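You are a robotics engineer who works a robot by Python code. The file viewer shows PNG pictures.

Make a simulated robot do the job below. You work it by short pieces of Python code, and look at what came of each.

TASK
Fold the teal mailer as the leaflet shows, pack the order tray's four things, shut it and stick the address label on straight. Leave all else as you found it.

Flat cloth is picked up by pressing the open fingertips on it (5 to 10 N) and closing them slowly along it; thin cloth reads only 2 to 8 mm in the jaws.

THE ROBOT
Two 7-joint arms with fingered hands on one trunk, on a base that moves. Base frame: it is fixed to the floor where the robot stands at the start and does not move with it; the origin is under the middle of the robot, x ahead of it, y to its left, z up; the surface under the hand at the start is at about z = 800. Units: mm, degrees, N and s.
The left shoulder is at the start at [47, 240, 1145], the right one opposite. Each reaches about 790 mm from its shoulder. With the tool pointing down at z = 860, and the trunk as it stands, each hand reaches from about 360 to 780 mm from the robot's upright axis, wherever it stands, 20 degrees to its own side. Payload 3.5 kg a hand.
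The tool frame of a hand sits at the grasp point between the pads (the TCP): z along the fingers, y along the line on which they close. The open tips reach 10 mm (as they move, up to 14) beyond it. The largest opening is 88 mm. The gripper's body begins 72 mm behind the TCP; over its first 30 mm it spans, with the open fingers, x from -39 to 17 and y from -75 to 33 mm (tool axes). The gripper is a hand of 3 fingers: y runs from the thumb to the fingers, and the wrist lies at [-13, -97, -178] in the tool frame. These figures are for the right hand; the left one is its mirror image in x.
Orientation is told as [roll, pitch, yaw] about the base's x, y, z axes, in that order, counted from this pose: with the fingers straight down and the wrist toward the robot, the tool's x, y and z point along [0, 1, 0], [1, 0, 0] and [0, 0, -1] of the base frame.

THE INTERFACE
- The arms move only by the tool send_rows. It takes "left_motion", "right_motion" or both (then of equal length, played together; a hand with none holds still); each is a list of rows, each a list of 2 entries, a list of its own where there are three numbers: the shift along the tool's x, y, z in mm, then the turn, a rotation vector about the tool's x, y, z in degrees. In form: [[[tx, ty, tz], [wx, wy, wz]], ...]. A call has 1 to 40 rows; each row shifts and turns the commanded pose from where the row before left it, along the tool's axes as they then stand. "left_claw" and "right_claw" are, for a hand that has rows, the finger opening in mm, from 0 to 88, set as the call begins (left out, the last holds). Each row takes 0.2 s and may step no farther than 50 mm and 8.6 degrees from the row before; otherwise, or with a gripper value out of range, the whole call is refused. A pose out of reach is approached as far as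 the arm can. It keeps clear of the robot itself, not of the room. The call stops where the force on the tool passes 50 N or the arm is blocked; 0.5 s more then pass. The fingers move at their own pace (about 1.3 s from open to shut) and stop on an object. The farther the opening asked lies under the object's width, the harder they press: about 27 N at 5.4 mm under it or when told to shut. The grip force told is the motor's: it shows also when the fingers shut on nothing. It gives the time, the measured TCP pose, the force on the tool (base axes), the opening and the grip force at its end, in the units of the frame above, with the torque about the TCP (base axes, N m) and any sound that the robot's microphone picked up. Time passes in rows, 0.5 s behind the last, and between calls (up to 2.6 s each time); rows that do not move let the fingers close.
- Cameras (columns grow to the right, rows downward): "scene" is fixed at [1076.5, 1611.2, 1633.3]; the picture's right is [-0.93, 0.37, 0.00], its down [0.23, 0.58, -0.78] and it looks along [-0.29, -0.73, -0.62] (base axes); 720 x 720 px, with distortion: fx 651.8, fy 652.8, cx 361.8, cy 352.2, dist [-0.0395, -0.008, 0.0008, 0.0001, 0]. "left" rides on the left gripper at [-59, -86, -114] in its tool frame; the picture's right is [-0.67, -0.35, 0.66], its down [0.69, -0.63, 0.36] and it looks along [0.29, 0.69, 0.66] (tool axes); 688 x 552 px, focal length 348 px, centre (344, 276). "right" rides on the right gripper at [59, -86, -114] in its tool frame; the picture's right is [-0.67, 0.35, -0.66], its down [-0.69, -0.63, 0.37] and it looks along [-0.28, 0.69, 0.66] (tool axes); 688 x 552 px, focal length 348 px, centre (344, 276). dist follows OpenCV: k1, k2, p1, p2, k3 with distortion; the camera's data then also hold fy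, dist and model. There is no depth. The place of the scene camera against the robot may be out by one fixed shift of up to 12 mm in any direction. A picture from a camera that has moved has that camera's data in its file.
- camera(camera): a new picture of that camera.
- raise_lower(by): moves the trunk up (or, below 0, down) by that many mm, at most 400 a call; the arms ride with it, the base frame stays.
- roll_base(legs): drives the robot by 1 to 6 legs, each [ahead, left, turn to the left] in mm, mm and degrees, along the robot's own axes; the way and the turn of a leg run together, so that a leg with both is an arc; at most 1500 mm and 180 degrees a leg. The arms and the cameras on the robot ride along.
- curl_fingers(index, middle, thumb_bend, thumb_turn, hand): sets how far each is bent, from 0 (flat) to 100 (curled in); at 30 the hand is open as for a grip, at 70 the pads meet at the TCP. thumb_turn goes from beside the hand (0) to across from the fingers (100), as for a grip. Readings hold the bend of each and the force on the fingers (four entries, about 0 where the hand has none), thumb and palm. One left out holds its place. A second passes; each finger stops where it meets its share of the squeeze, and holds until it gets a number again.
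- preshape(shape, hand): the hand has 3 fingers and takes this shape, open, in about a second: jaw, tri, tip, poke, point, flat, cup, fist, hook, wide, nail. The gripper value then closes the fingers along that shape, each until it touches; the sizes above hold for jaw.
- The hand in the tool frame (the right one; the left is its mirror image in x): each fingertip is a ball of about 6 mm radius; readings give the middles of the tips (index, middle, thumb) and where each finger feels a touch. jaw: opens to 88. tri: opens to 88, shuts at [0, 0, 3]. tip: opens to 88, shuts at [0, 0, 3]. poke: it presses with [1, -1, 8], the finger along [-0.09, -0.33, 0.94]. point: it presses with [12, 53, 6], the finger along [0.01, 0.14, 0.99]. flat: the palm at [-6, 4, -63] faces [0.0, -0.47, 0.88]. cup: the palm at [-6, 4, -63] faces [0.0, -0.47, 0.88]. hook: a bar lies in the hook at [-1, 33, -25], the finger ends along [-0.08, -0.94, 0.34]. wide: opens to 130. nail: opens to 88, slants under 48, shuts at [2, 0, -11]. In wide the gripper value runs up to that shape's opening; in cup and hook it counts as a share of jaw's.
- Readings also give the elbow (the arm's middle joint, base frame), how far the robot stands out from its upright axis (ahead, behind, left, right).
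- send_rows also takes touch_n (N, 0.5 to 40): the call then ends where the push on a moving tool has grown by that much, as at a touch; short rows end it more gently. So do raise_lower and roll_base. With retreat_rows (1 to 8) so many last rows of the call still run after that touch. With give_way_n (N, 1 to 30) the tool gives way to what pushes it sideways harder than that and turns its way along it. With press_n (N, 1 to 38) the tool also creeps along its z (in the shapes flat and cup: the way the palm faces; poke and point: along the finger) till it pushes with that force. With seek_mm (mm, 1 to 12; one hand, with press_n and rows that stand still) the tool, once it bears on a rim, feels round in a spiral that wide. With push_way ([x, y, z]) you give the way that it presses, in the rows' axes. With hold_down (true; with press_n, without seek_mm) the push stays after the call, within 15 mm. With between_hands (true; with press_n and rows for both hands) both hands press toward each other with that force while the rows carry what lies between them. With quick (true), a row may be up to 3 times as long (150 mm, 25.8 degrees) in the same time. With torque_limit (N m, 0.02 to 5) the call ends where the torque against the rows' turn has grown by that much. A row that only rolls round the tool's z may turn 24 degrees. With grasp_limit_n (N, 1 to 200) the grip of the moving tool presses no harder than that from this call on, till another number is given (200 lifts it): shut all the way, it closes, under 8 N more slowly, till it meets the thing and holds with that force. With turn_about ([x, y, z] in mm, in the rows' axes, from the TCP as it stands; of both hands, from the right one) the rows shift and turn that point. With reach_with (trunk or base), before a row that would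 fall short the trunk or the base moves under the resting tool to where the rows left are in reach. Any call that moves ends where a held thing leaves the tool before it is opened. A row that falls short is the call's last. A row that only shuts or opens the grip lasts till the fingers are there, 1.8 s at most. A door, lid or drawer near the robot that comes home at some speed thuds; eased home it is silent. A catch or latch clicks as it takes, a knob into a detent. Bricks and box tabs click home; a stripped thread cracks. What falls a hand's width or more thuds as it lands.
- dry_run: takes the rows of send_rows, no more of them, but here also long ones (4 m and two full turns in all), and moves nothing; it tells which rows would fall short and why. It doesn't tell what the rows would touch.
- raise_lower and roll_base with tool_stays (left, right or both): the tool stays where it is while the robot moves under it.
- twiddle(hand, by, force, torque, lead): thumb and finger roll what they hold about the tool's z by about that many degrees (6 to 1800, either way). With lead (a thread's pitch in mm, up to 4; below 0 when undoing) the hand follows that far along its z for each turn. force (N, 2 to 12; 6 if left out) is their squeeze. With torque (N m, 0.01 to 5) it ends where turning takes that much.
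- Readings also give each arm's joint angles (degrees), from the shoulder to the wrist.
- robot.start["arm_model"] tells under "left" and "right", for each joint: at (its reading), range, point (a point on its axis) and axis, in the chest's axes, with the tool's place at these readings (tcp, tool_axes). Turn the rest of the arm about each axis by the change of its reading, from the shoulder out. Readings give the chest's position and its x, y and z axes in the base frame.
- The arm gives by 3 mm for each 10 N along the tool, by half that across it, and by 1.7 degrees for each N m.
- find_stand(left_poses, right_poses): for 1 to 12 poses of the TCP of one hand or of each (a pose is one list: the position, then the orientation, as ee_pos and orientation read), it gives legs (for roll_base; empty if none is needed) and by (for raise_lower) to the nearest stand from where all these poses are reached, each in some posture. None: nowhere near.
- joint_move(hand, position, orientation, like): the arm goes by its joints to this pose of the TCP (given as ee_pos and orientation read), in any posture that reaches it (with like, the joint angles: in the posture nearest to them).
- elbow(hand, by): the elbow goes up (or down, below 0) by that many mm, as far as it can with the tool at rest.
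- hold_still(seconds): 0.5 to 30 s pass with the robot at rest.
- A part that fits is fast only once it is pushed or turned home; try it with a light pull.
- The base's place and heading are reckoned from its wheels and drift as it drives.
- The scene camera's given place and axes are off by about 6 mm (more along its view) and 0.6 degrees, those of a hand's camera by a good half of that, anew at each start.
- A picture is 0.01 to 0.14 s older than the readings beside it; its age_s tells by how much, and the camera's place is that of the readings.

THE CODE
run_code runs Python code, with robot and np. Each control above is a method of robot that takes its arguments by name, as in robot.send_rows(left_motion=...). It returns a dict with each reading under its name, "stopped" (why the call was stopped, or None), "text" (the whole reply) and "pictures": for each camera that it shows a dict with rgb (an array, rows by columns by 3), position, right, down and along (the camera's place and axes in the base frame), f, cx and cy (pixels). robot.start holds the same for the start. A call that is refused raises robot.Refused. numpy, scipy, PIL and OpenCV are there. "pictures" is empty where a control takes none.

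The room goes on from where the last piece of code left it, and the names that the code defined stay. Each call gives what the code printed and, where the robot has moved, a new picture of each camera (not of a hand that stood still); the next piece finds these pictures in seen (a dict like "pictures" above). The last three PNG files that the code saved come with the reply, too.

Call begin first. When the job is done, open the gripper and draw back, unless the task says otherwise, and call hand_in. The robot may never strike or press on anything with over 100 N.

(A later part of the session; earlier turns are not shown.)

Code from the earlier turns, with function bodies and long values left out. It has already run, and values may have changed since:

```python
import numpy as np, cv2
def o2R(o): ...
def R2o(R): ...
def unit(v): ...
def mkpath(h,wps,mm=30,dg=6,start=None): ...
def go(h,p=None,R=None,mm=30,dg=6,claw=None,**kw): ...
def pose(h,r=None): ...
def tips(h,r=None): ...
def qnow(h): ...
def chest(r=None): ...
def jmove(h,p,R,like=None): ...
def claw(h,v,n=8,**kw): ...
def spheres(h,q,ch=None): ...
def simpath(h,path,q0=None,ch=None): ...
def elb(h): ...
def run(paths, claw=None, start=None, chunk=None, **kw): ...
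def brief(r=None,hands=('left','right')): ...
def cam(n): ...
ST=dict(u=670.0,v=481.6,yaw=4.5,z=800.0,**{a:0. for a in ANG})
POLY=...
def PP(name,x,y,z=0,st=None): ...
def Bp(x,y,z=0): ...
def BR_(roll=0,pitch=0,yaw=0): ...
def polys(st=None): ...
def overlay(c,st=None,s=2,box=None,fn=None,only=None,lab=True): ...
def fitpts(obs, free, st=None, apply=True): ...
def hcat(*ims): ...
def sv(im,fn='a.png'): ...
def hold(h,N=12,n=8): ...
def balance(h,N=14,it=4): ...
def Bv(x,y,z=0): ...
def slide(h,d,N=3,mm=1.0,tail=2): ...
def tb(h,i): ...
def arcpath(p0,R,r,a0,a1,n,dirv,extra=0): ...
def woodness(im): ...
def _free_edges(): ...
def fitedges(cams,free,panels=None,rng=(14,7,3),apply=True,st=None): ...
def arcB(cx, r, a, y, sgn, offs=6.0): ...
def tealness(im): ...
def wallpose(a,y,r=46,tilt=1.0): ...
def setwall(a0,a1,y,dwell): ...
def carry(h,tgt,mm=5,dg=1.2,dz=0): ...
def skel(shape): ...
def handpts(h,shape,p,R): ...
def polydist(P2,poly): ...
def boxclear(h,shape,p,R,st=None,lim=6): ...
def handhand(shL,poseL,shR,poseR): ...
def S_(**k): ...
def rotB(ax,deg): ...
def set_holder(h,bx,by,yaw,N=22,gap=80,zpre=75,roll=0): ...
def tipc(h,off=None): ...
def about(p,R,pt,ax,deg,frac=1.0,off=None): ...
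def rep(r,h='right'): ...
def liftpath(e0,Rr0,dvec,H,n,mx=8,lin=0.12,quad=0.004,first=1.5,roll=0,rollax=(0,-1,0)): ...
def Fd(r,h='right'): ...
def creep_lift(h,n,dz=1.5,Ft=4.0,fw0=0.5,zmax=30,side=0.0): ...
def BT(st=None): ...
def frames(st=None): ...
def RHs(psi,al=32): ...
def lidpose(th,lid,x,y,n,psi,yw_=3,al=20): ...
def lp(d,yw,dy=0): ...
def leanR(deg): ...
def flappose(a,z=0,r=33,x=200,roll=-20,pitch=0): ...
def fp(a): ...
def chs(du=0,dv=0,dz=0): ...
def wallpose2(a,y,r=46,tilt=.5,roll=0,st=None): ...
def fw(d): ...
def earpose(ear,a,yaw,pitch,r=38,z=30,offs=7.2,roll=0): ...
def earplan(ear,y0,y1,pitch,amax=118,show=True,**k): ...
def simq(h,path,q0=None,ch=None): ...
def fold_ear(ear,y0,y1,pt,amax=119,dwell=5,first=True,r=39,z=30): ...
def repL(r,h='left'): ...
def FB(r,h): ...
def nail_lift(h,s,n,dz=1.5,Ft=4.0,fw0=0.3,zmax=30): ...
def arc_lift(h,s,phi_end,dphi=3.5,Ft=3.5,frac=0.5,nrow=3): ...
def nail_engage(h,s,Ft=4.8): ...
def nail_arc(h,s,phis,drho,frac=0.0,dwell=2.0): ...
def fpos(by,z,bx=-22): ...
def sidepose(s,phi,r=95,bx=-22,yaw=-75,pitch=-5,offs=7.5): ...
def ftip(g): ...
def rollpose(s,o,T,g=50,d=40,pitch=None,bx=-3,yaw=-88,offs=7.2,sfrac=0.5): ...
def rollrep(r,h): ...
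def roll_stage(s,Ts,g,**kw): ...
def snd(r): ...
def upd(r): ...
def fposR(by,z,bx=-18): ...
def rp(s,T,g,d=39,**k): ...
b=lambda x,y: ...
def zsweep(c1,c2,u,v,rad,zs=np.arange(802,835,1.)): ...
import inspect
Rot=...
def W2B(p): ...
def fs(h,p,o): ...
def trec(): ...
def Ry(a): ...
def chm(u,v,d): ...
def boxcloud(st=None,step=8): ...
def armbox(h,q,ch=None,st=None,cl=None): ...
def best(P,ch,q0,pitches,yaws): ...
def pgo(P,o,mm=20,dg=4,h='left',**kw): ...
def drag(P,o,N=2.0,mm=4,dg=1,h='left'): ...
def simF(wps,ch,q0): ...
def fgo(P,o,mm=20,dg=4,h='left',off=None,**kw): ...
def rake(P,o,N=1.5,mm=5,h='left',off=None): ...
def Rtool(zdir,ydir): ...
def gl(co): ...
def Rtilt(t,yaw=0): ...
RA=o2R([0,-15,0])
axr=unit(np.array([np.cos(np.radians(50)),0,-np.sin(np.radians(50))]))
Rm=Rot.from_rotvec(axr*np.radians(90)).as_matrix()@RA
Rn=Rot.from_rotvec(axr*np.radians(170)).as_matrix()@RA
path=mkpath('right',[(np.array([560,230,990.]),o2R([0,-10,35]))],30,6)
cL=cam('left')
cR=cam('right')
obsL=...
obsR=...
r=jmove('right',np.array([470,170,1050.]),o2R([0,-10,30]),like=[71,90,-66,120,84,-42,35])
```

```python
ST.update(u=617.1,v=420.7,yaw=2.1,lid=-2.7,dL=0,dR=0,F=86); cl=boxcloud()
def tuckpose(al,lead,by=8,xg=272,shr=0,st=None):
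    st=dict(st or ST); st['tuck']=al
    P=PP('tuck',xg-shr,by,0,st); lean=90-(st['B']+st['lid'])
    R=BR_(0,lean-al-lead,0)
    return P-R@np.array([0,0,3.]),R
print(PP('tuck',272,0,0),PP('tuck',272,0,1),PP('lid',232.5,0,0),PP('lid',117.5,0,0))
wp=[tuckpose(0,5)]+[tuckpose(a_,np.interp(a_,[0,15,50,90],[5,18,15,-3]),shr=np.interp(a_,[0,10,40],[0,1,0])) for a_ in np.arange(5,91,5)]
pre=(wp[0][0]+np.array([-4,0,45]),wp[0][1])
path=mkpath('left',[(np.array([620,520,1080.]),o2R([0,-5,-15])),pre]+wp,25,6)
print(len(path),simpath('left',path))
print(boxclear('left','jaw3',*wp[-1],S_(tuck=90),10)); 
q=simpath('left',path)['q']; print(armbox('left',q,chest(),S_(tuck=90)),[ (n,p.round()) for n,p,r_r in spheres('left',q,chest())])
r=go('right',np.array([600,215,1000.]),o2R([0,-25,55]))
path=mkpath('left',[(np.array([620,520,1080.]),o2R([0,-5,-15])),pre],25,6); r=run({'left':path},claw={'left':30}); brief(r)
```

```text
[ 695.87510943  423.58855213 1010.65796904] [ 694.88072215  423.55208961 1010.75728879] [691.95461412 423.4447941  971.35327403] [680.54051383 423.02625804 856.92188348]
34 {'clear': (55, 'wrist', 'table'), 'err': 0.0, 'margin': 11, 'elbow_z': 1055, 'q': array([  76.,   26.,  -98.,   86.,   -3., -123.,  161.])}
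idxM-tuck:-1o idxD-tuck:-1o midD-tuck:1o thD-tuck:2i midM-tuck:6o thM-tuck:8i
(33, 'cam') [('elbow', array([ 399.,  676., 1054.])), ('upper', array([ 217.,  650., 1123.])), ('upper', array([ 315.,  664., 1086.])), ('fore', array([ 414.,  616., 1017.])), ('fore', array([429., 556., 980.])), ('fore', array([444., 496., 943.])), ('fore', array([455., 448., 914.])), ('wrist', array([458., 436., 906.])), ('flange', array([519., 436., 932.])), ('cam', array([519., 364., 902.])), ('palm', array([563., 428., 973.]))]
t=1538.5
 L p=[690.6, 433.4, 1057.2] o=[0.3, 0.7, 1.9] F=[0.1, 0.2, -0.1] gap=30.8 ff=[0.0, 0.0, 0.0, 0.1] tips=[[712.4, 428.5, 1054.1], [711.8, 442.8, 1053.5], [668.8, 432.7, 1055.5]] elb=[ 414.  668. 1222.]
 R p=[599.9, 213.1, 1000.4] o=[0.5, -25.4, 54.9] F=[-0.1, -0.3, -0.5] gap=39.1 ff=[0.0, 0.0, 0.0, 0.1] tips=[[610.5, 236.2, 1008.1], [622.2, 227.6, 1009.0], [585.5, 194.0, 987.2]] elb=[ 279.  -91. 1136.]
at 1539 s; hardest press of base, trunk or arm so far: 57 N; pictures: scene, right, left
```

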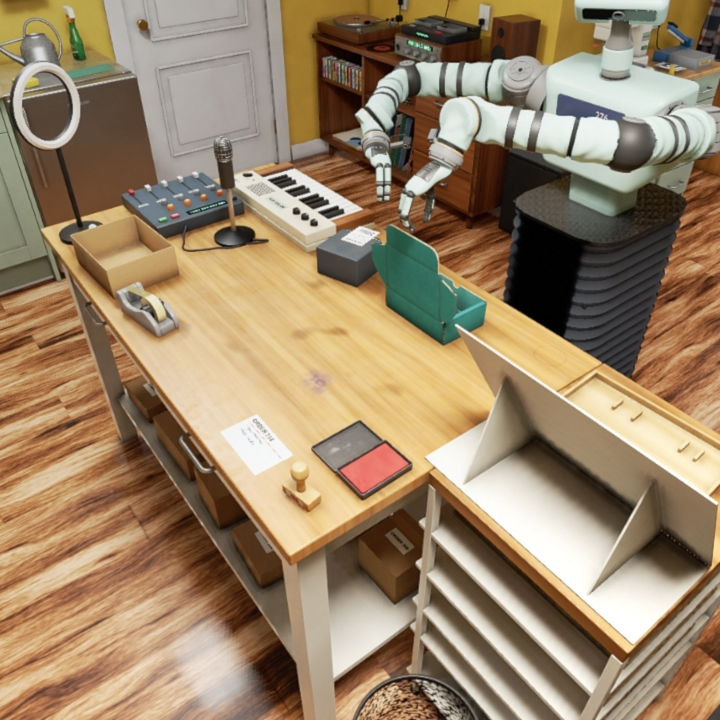

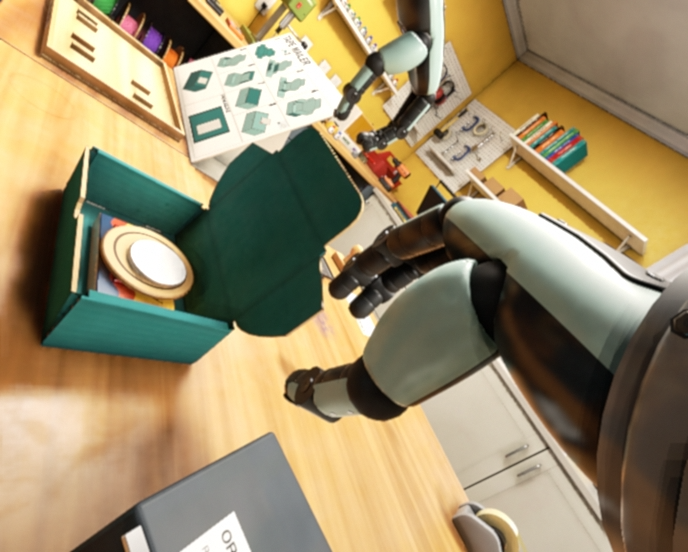

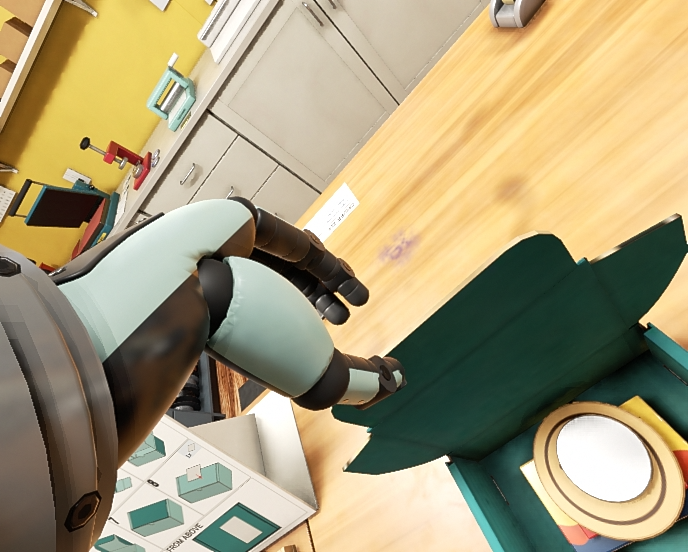

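```python
def tuckpose(al,lead,by=8,xg=272,shr=0,st=None,side=0):
    st=dict(st or ST); st['tuck']=al
    P=PP('tuck',xg-shr,by,1.1,st); lean=90-(st['B']+st['lid'])
    R=BR_(0,lean-al-lead,0)@Rot.from_rotvec([0,np.radians(side),0]).as_matrix()
    return P-R@np.array([0,0,3.]),R
for sd in (-25,-15,15):
    wp=[tuckpose(0,5)]+[tuckpose(a_,np.interp(a_,[0,15,50,90],[5,18,15,-5]),side=np.interp(a_,[0,30,90],[0,0,sd])) for a_ in np.arange(5,91,5)]
    s_=simpath('left',mkpath('left',wp,25,6)); print(sd,s_,armbox('left',s_['q'],chest(),S_(tuck=90)))
cL=cam('left'); overlay(cL,ST,3,(300,180,688,520),'ov.png')
```

```text
-25 {'clear': (56, 'wrist', 'table'), 'err': 0.0, 'margin': 2, 'elbow_z': 1074, 'q': array([  76.,   37., -100.,   91.,  -30.,  -97.,  170.])} (39, 'flange')
-15 {'clear': (59, 'wrist', 'table'), 'err': 0.0, 'margin': 5, 'elbow_z': 1076, 'q': array([  78.,   33., -102.,   91.,  -15., -109.,  167.])} (40, 'flange')
15 {'clear': (60, 'wrist', 'table'), 'err': 0.0, 'margin': 16, 'elbow_z': 1037, 'q': array([  74.,   18.,  -92.,   79.,    8., -135.,  156.])} (26, 'cam')
at 1539 s; hardest press of base, trunk or arm so far: 57 N; pictures: ov.png
```

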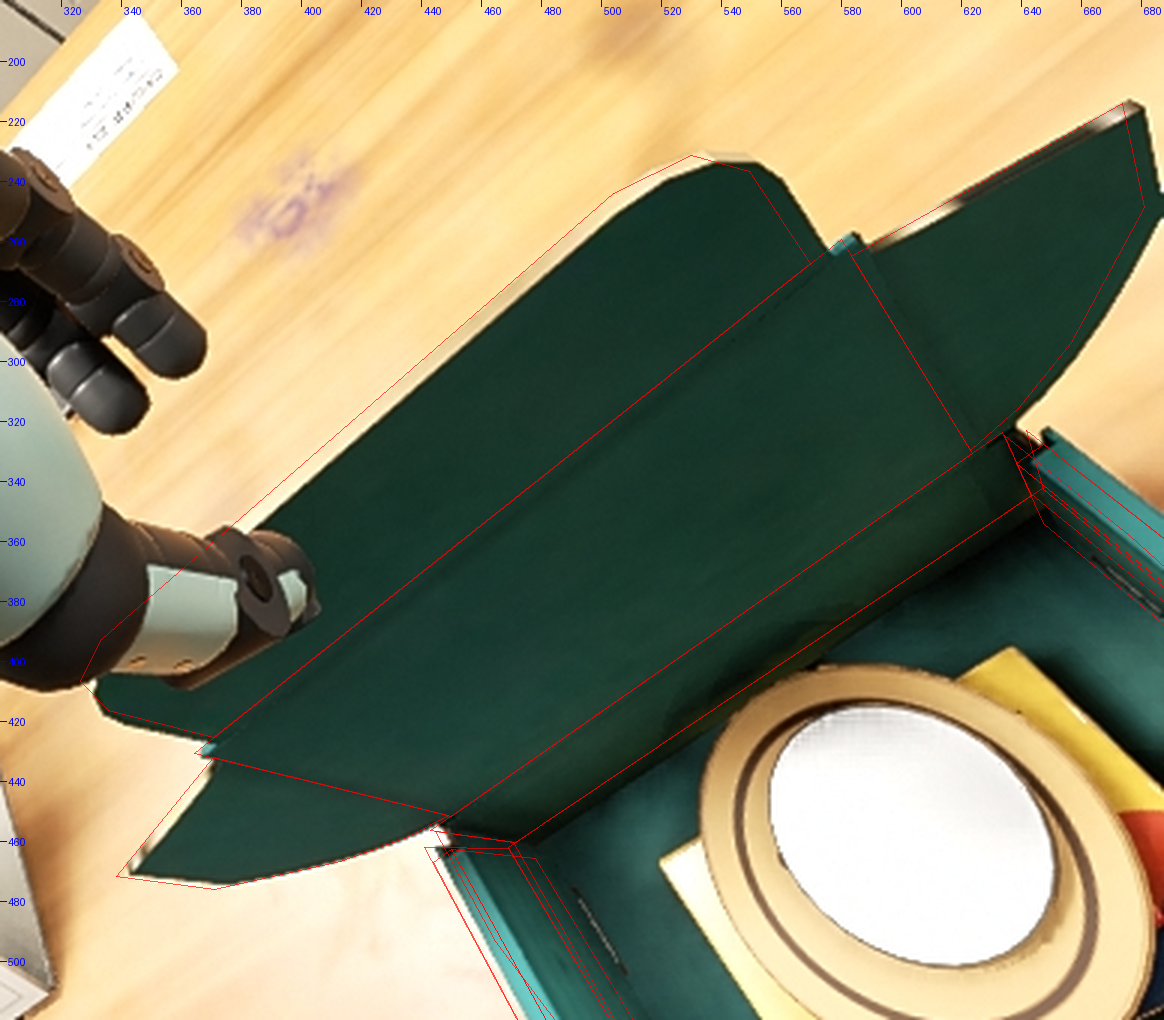

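```python
def TP(a_): return tuckpose(a_,np.interp(a_,[0,15,50,90],[5,16,13,-8]),shr=np.interp(a_,[0,10,40],[0,1,0]))
p_,R_=TP(0)
r=go('left',p_,R_,mm=6,touch_n=2)
r=claw('left',0,8,grasp_limit_n=12); brief(r,('left',))
r=run({'left':[TP(a_) for a_ in np.arange(2.5,41,2.5)]}); brief(r,('left',))
cR=cam('right'); overlay(cR,S_(tuck=40),3,(30,40,440,380),'ov.png')
```

```text
t=1543.9
 L p=[693.6, 429.8, 1013.8] o=[0.0, 0.7, 2.2] F=[0.3, -0.5, 0.0] gap=0.2 ff=[10.7, 3.2, 13.7, 0.0] tips=[[693.8, 421.9, 1011.3], [694.8, 440.2, 1010.4], [683.8, 428.5, 1011.3]] elb=[ 419.  663. 1195.]
 left_mean force: [0.3, 0.07, 0.3]
 left_touch: [[-8.2, -3.2, 3.0], [9.8, -2.2, 3.2], [-1.2, -5.2, 2.4]]
 right_mean force: [0.13, -0.07, -0.11]
t=1548.0
 L p=[665.0, 428.9, 1007.7] o=[-0.7, -48.0, 2.3] F=[0.5, -1.1, 3.1] gap=0.2 ff=[11.2, 4.9, 15.0, 0.1] tips=[[668.7, 423.7, 1007.1], [668.5, 437.6, 1007.8], [661.0, 428.5, 1000.4]] elb=[ 410.  710. 1143.]
 left_touch: [[-5.6, -0.6, 2.0], [9.6, 0.0, 2.2], [0.2, -4.6, 3.1]]
at 1548 s; hardest press of base, trunk or arm so far: 57 N; pictures: scene, left, ov.png
```

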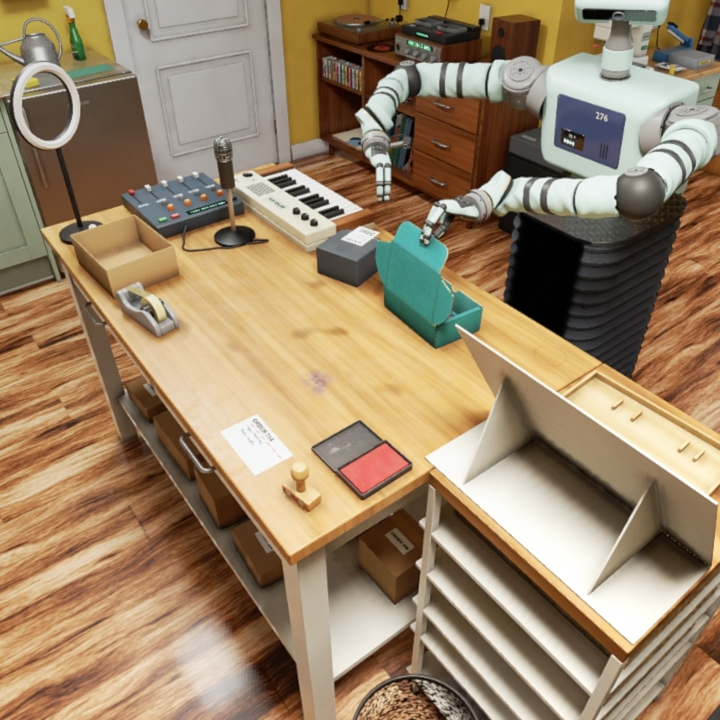

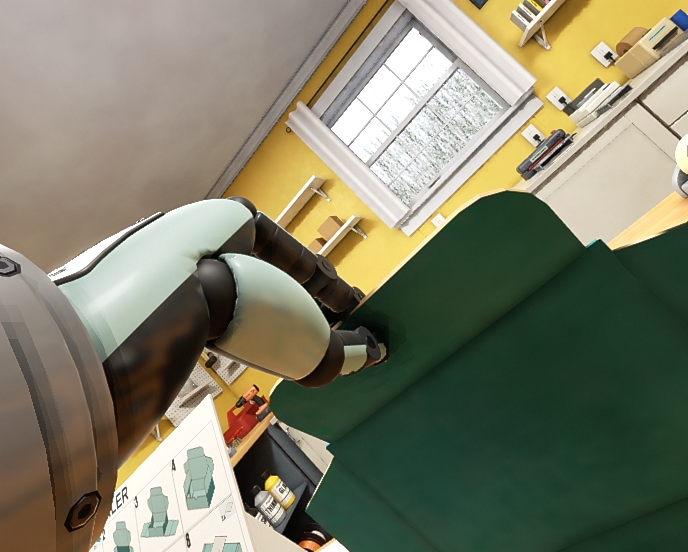

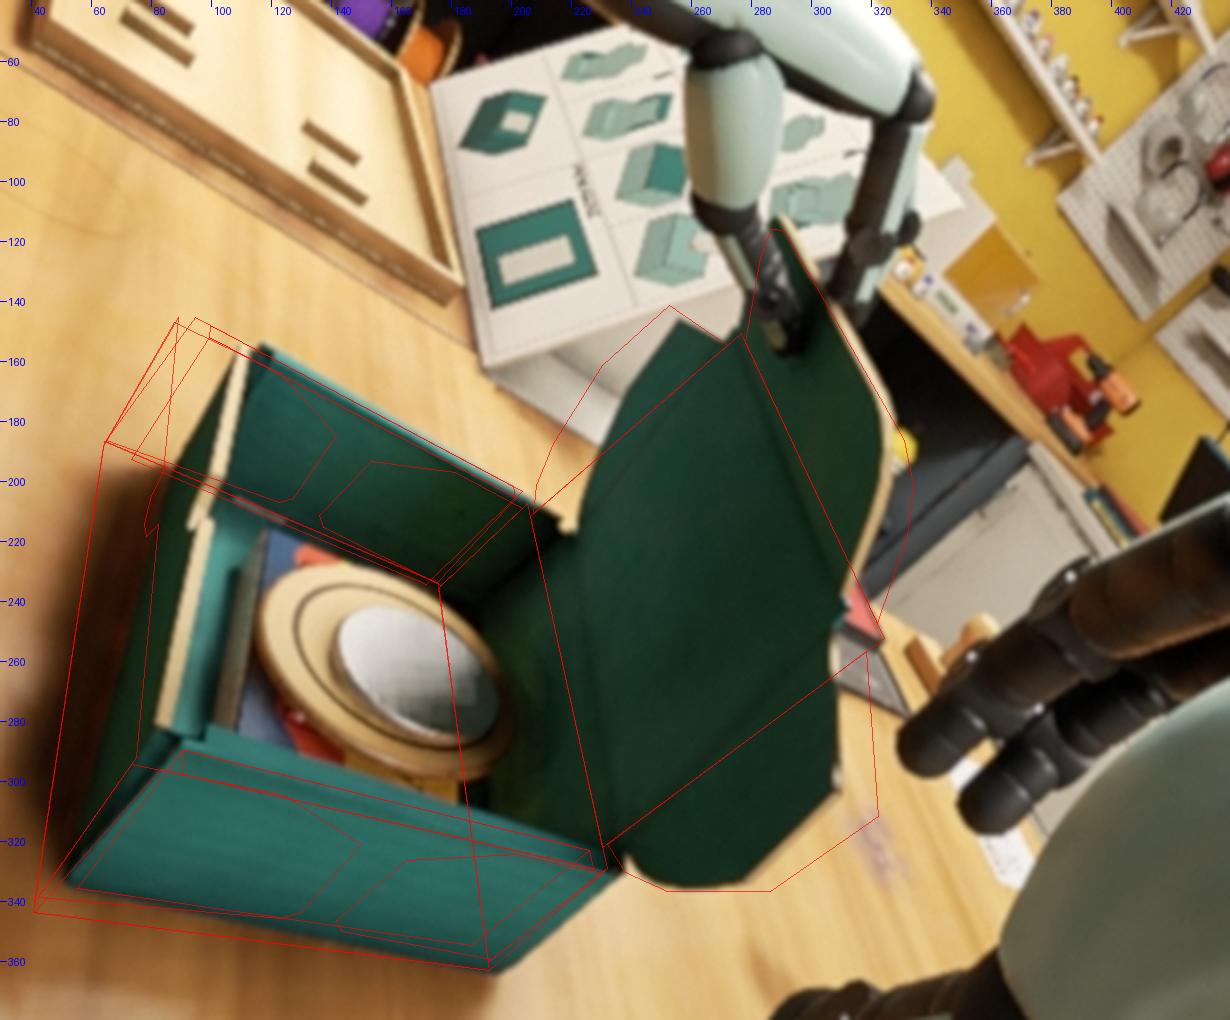

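```python
cL=cam('left')
obs_=[(cR,'base',-60.5,-94,51,333.5),(cR,'base',60.5,-94,195,364),(cR,'dR',209.5,-132.3,309.5,303),(cR,'dR',170.7,-132.3,278,332.5),(cR,'dL',209.5,132.3,255.5,146),(cR,'lid',232.5,82.7,276.5,149.5),(cR,'lid',232.5,-82.7,311.5,243),
 (cR,'F',-118.4,91.2,110,154.5),(cR,'F',-118.4,-91.2,84,282),(cR,'tuck',284.5,59,292,112),(cL,'lid',232.5,-82.7,599,239.5),(cL,'lid',232.5,82.7,323,447),(cL,'tuck',284.5,-59,485,193)]
ST['tuck']=25
print(fitpts(obs_,['u','v','yaw','lid','tuck','F'],apply=True))
overlay(cR,ST,3,(30,40,440,380),'ov.png'); overlay(cL,ST,2,None,'ov2.png')
```

```text
{'u': 628.2, 'v': 421.6, 'yaw': -2.8, 'lid': 8.4, 'tuck': 27.2, 'F': 86.4} res [ -3.9   3.9   0.9   3.4  -0.    7.1   0.6   6.    0.8  -0.6  -1.5   1.2
   0.9   4.5   1.2  -0.6  -1.8   4.5  -3.2   1.4   4.8  -1.1   0.8   0.2
 -10.9   9.1]
{'u': 628.2, 'v': 421.6, 'yaw': -2.8, 'lid': 8.4, 'tuck': 27.2, 'F': 86.4}
at 1548 s; hardest press of base, trunk or arm so far: 57 N; pictures: ov.png, ov2.png
```

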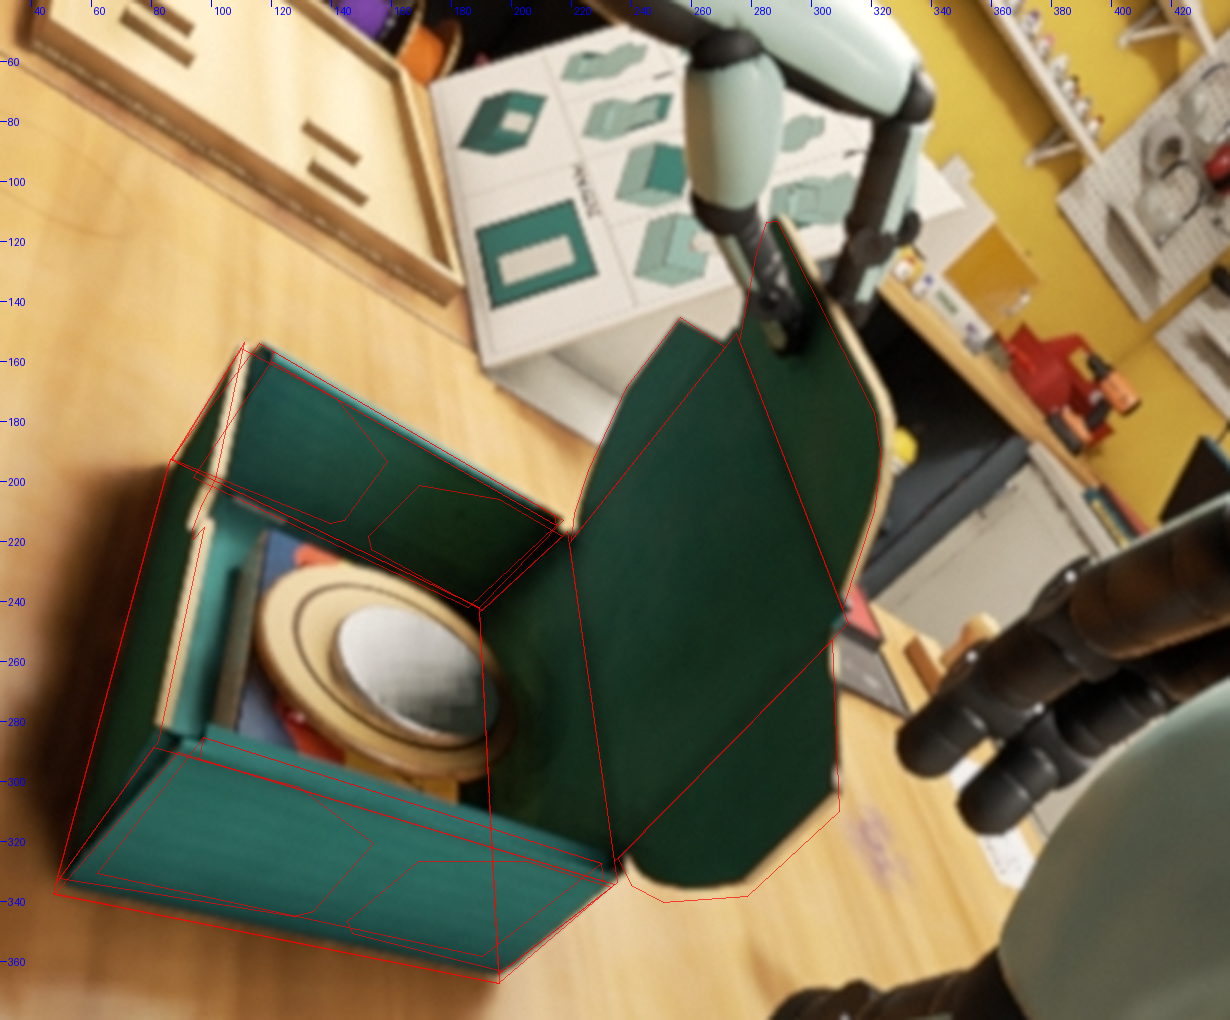

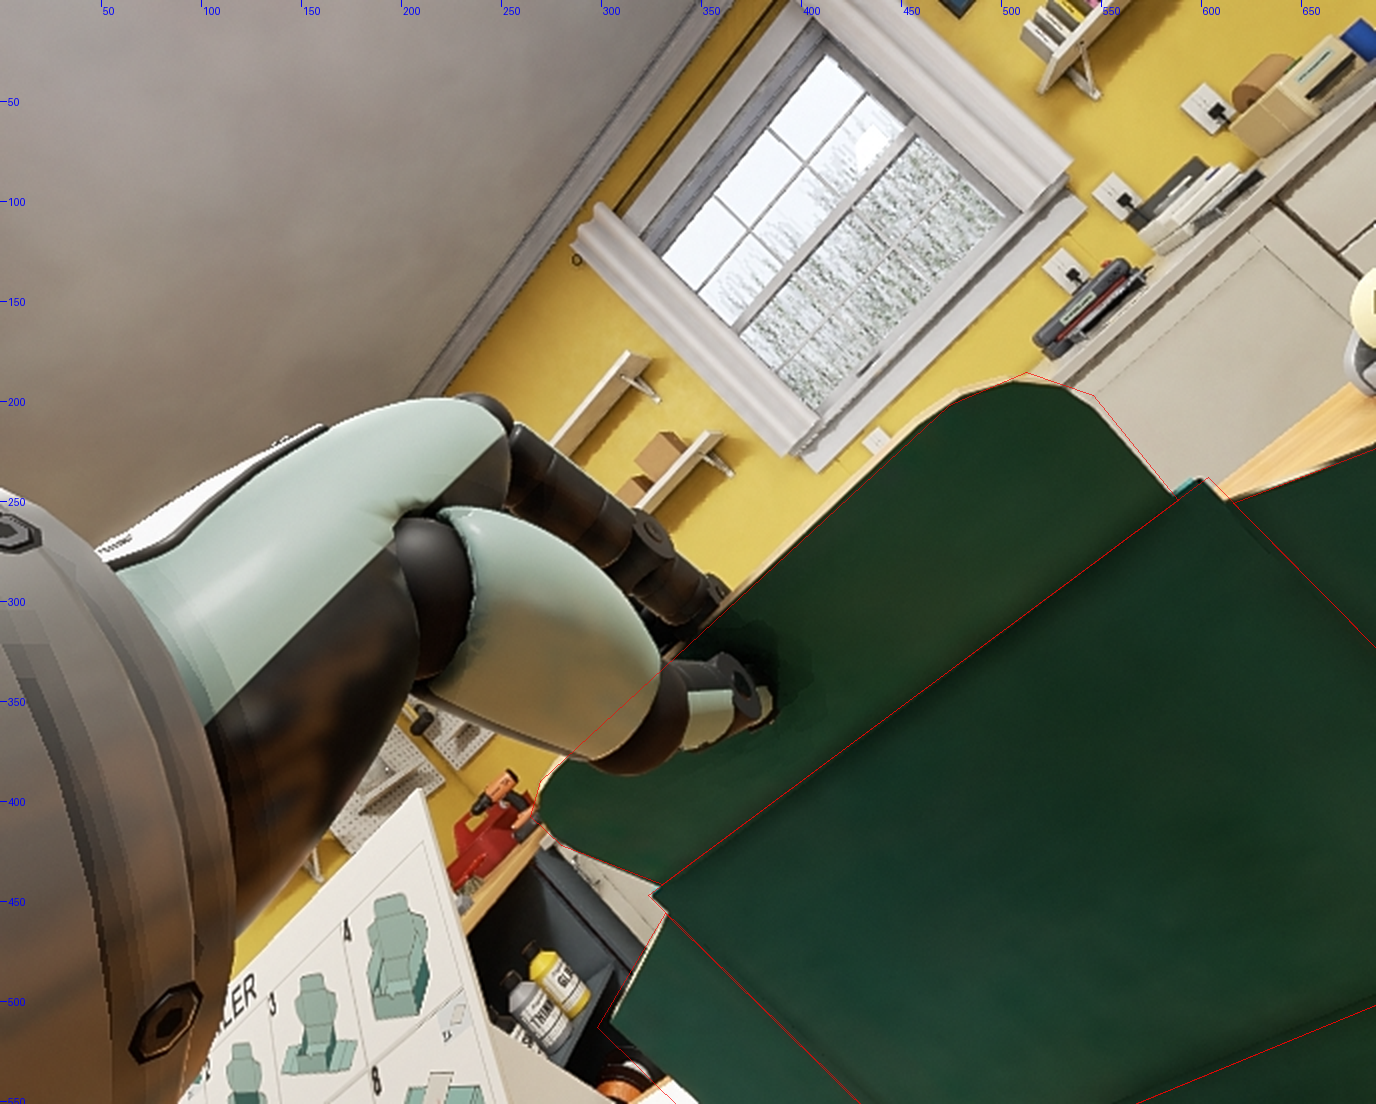

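```python
cl=boxcloud()
Rb=BR_(0,0,88); ph=Bp(-12,-89,47)
print(boxclear('right','jaw32',ph,Rb,ST,8))
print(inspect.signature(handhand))
path=mkpath('right',[(Bp(-25,-120,130),Rb),(Bp(-12,-89,85),Rb)],25,6); print(simpath('right',path))
r=run({'right':path},claw={'right':32})
cR=cam('right'); overlay(cR,ST,2,(100,80,560,520),'ov.png')
```

```text
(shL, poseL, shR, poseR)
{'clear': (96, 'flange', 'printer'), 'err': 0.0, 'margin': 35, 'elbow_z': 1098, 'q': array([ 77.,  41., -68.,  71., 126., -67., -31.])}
at 1552 s; hardest press of base, trunk or arm so far: 57 N; pictures: scene, right, ov.png
```

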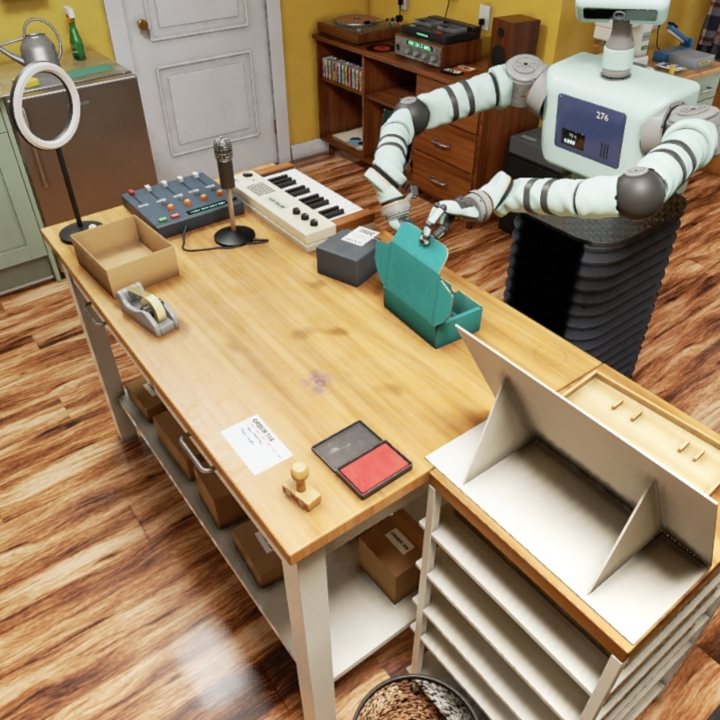

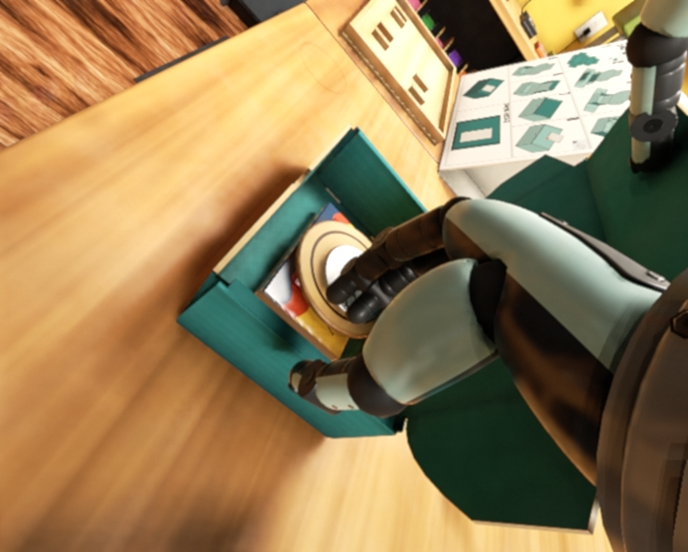

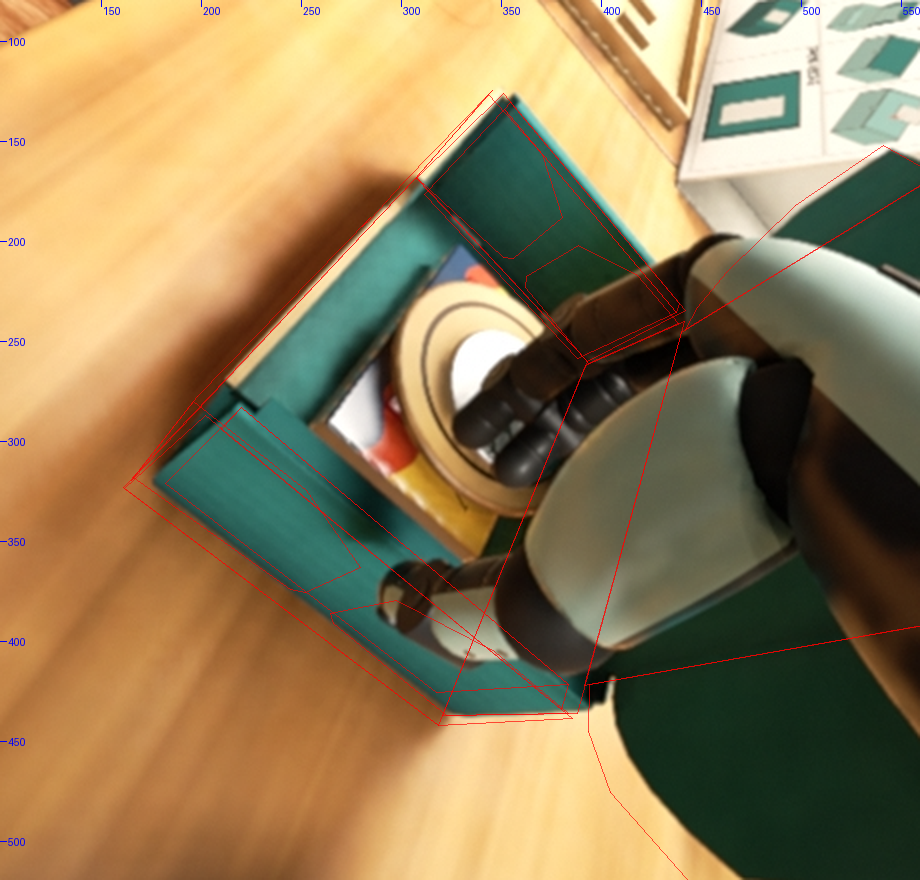

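```python
obs2=[(cR,'base',-60.5,-94,175.5,321),(cR,'base',60.5,-94,323,437),(cR,'F',-118.4,91.2,351,126.5),(cR,'F',-118.4,-91.2,211,270),(cR,'dL',209.5,132.3,545,154),(cR,'dR',170.7,-132.3,471,521),(cR,'dR',209.5,-132.3,592,533),(cL,'lid',232.5,-82.7,599,239.5),(cL,'lid',232.5,82.7,325,447),(cL,'tuck',266,76.5,276,420)]
print(fitpts(obs2,['u','v','yaw','lid','tuck'],apply=True))
Rb=BR_(0,0,85); ph=Bp(-12,-87.5,47)
r=go('right',ph+[0,0,30],Rb,mm=8)
r=go('right',ph,Rb,mm=5,touch_n=2)
r=claw('right',0,10,grasp_limit_n=14); brief(r)
```

```text
{'u': 631.5, 'v': 426.5, 'yaw': -2.9, 'lid': 7.1, 'tuck': 28.2} res [ -3.1  -1.3   2.1   0.1  -0.5  -0.9  -0.1   4.7  -0.5   0.8  -4.6   3.9
 -12.1   5.1 -12.8   6.   -3.6  -2.2   3.5   0.2]
{'u': 631.5, 'v': 426.5, 'yaw': -2.9, 'lid': 7.1, 'tuck': 28.2}
t=1557.5
 L p=[665.9, 432.3, 1006.3] o=[-0.5, -47.8, 2.2] F=[-1.2, -0.9, 1.2] gap=0.2 ff=[10.0, 5.0, 13.8, 0.1] tips=[[670.5, 430.4, 1005.2], [669.5, 442.0, 1005.9], [661.9, 433.5, 998.9]] elb=[ 412.  708. 1144.]
 R p=[614.2, 340.3, 845.2] o=[0.3, -0.2, 81.8] F=[0.0, 1.1, 0.3] gap=5.1 ff=[10.5, 3.2, 12.0, 0.0] tips=[[612.9, 343.3, 842.1], [624.5, 343.6, 841.9], [613.4, 327.5, 842.1]] elb=[ 390.   66. 1081.]
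 left_mean force: [-0.15, -1.04, 2.45]
 left_touch: [[-2.4, -1.0, 2.1], [8.7, 0.4, 1.4], [-0.7, -4.1, 3.0]]
 right_mean force: [-0.2, 0.53, 0.19]
 right_touch: [[1.4, 0.1, 3.4], [-9.1, 0.4, 3.4], [-0.6, -8.9, 1.9]]
at 1558 s; hardest press of base, trunk or arm so far: 57 N; pictures: scene, right
```

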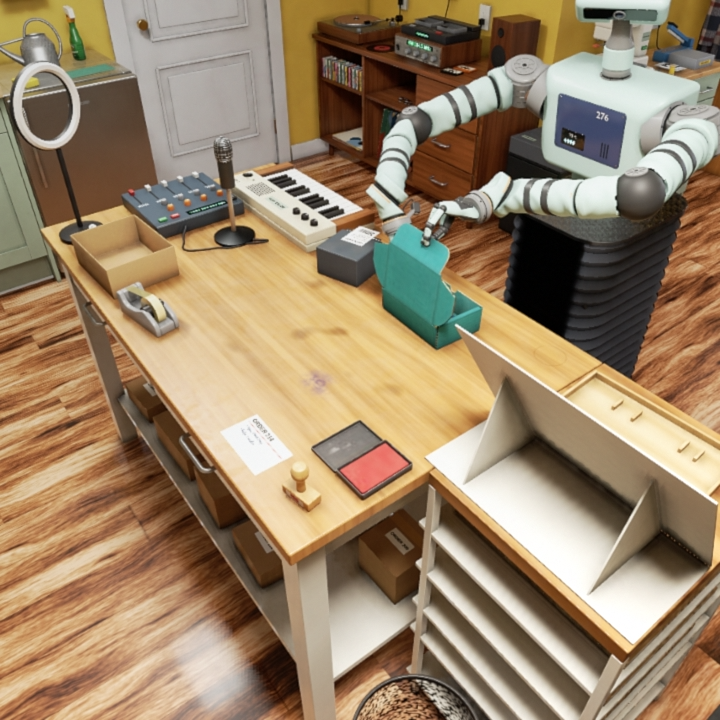

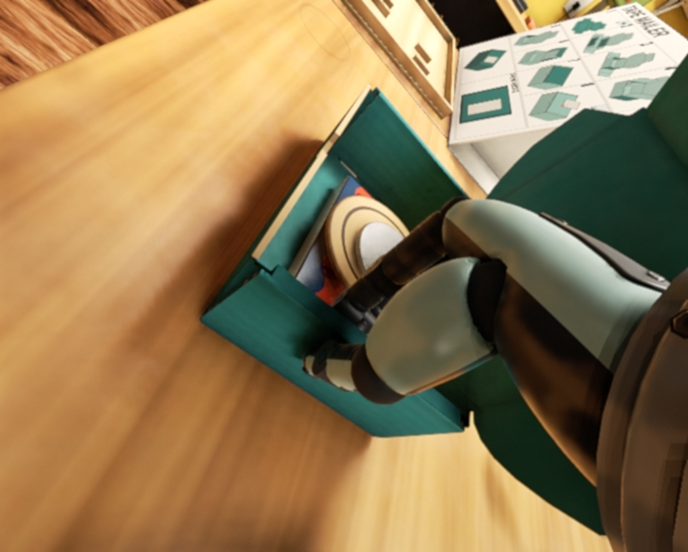

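```python
tp_=tips('left'); pin=(tp_[:2].mean(0)+tp_[2])/2
o_=PP('tuck',232.5,0,1.1); ex=PP('tuck',233.5,0,1.1)-o_; ey=PP('tuck',232.5,1,1.1)-o_; ez=PP('tuck',232.5,0,2.1)-o_
print('pinch in tuck',(pin-o_)@ex,(pin-o_)@ey,(pin-o_)@ez)
xg=232.5+(pin-o_)@ex; byg=(pin-o_)@ey
pl,Rl=pose('left'); offp=Rl.T@(pin-pl); print(offp)
yaw0=R2o(Rl)[2]
def TP2(al,lid,pitch):
    st=S_(tuck=al,lid=lid); P=PP('tuck',xg,byg,1.1,st); R=o2R([0,pitch,yaw0]); return P-R@offp,R
def seq(a0,a1,n):
    out=[]
    for al in np.linspace(a0,a1,n+1)[1:]:
        out.append(TP2(al,np.interp(al,[28,50],[7.1,1]),np.interp(al,[28,60,90],[-48,-66,-78])))
    return out
print(TP2(28.2,7.1,-48)[0],pl)
s1=seq(28.2,65,14); s2=seq(65,92,10)
print(simpath('left',s1+s2),handhand('jaw3',s2[-1],'jaw5',pose('right')))
r=run({'left':s1}); brief(r)
cL=cam('left'); c=cam('scene'); overlay(c,S_(tuck=65,lid=1),5,(350,190,510,360),'ov.png'); overlay(cL,S_(tuck=65,lid=1),1.5,None,'ov2.png')
```

```text
pinch in tuck 37.23559198500811 10.06878284435582 0.5173567930479708
[ 2.6   -2.925  2.8  ]
[ 666.37584163  432.21093117 1006.56087499] [ 665.93555906  432.25747094 1006.3       ]
{'clear': (64, 'wrist', 'table'), 'err': 0.2, 'margin': 13, 'elbow_z': 1060, 'q': array([  77.,   27.,  -97.,   86.,   -2., -119.,  159.])} cam/palm:52
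t=1560.6
 L p=[664.1, 431.4, 993.6] o=[0.5, -68.6, 2.2] F=[-1.7, -1.3, 6.3] gap=0.2 ff=[9.2, 7.3, 11.3, 0.1] tips=[[669.9, 426.9, 994.4], [668.7, 441.7, 996.1], [663.8, 431.3, 987.1]] elb=[ 407.  691. 1090.]
 R p=[614.0, 340.1, 845.3] o=[0.3, -0.2, 81.8] F=[1.2, -0.0, 0.0] gap=5.4 ff=[9.3, 2.3, 11.2, 0.0] tips=[[611.3, 343.7, 841.6], [623.8, 345.6, 841.7], [613.3, 327.3, 842.2]] elb=[ 390.   66. 1081.]
 left_touch: [[-3.9, -0.5, 3.3], [9.7, 1.4, 3.0], [0.0, -3.7, 2.7]]
 right_touch: [[2.9, -0.4, 2.6], [-9.9, 1.6, 2.8], [-0.4, -9.2, 1.5]]
at 1561 s; hardest press of base, trunk or arm so far: 57 N; pictures: scene, left, ov.png, ov2.png
```

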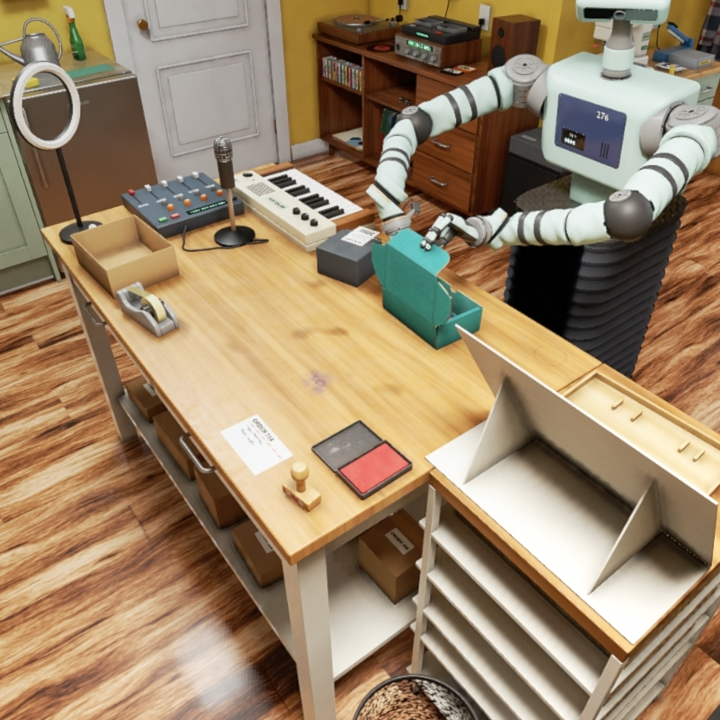

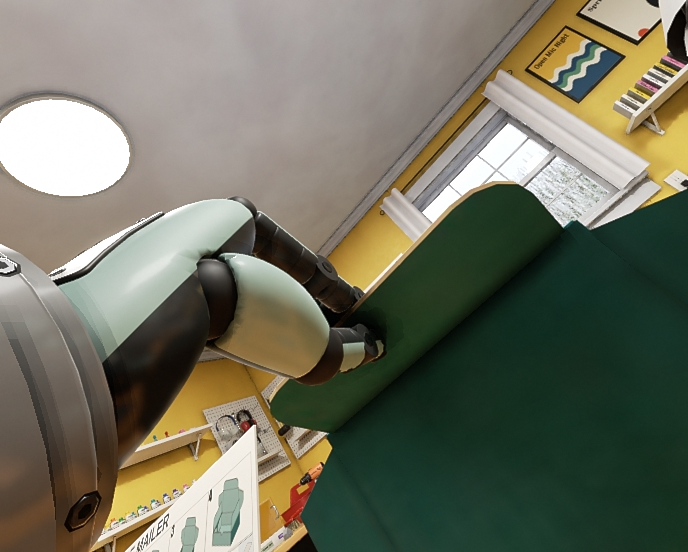

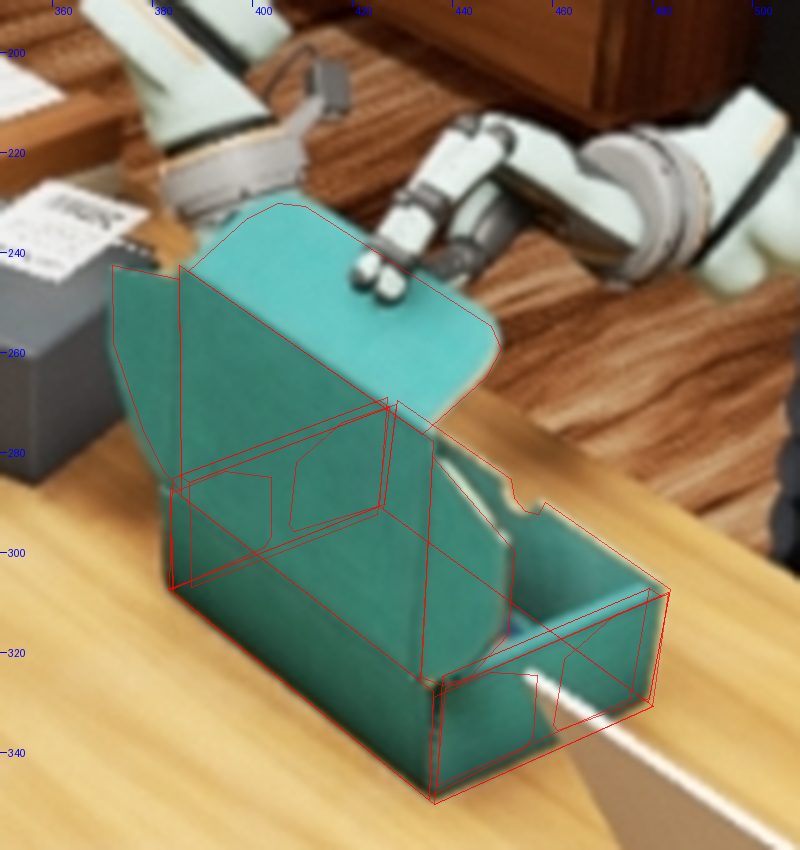

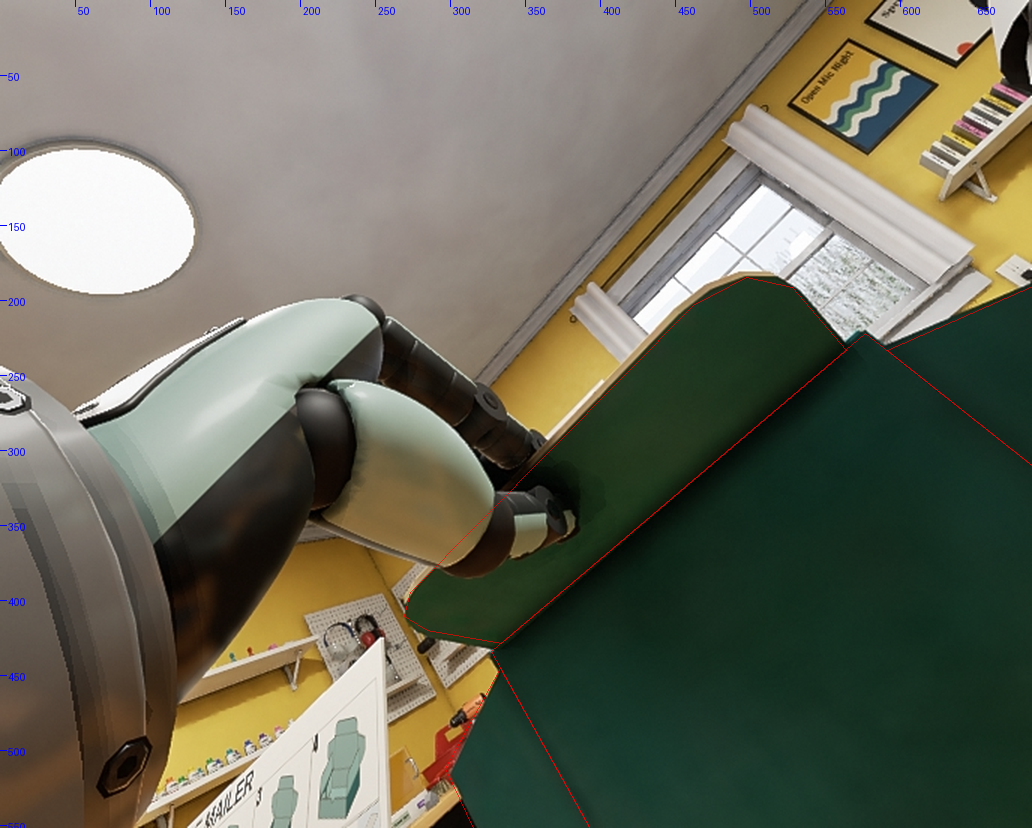

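```python
r=run({'left':s2+[s2[-1]]*4}); brief(r,('left',))
back=[TP2(al,1,np.interp(al,[60,90],[-66,-78])) for al in (86,80,74)]
r=run({'left':back+[back[-1]]*3}); brief(r,('left',))
r=claw('left',34,6); 
p_,R_=pose('left'); r=go('left',p_-R_[:,2]*45,R_,mm=8)
cL=cam('left'); c=cam('scene'); overlay(c,S_(tuck=68,lid=1),5,(350,190,510,360),'ov.png'); overlay(cL,S_(tuck=68,lid=1),2,(200,100,688,552),'ov2.png')
```

```text
t=1563.6
 L p=[660.9, 432.7, 974.1] o=[0.1, -77.9, 2.1] F=[-0.5, 0.1, 6.6] gap=0.2 ff=[11.4, 6.8, 12.0, 0.0] tips=[[666.1, 426.5, 975.8], [664.5, 442.6, 976.8], [661.6, 431.6, 965.6]] elb=[ 393.  686. 1050.]
 left_mean force: [-0.74, 0.5, 6.48]
 left_touch: [[-6.7, 0.4, 5.0], [11.1, -0.3, 5.3], [-1.4, -4.1, 0.8]]
 right_mean force: [0.75, 0.74, -0.1]
 right_touch: [[6.9, 0.0, 2.7], [-9.5, 1.3, 2.6], [1.2, -9.8, 2.3]]
t=1564.9
 L p=[660.5, 432.6, 984.7] o=[-0.2, -71.4, 2.2] F=[0.4, 1.1, 2.9] gap=0.2 ff=[8.9, 5.9, 12.8, 0.0] tips=[[664.6, 425.8, 985.7], [664.4, 442.5, 987.0], [660.6, 432.1, 976.6]] elb=[ 397.  696. 1064.]
 left_mean force: [0.33, 1.04, 1.96]
 left_touch: [[-6.7, -0.9, 4.1], [9.6, -1.7, 3.5], [0.3, -4.6, 2.2]]
 right_mean force: [-1.24, -0.8, 0.4]
 right_touch: [[4.6, -0.1, 3.1], [-9.4, 1.0, 3.6], [0.2, -9.0, 1.3]]
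at 1569 s; hardest press of base, trunk or arm so far: 57 N; pictures: scene, left, ov.png, ov2.png
```

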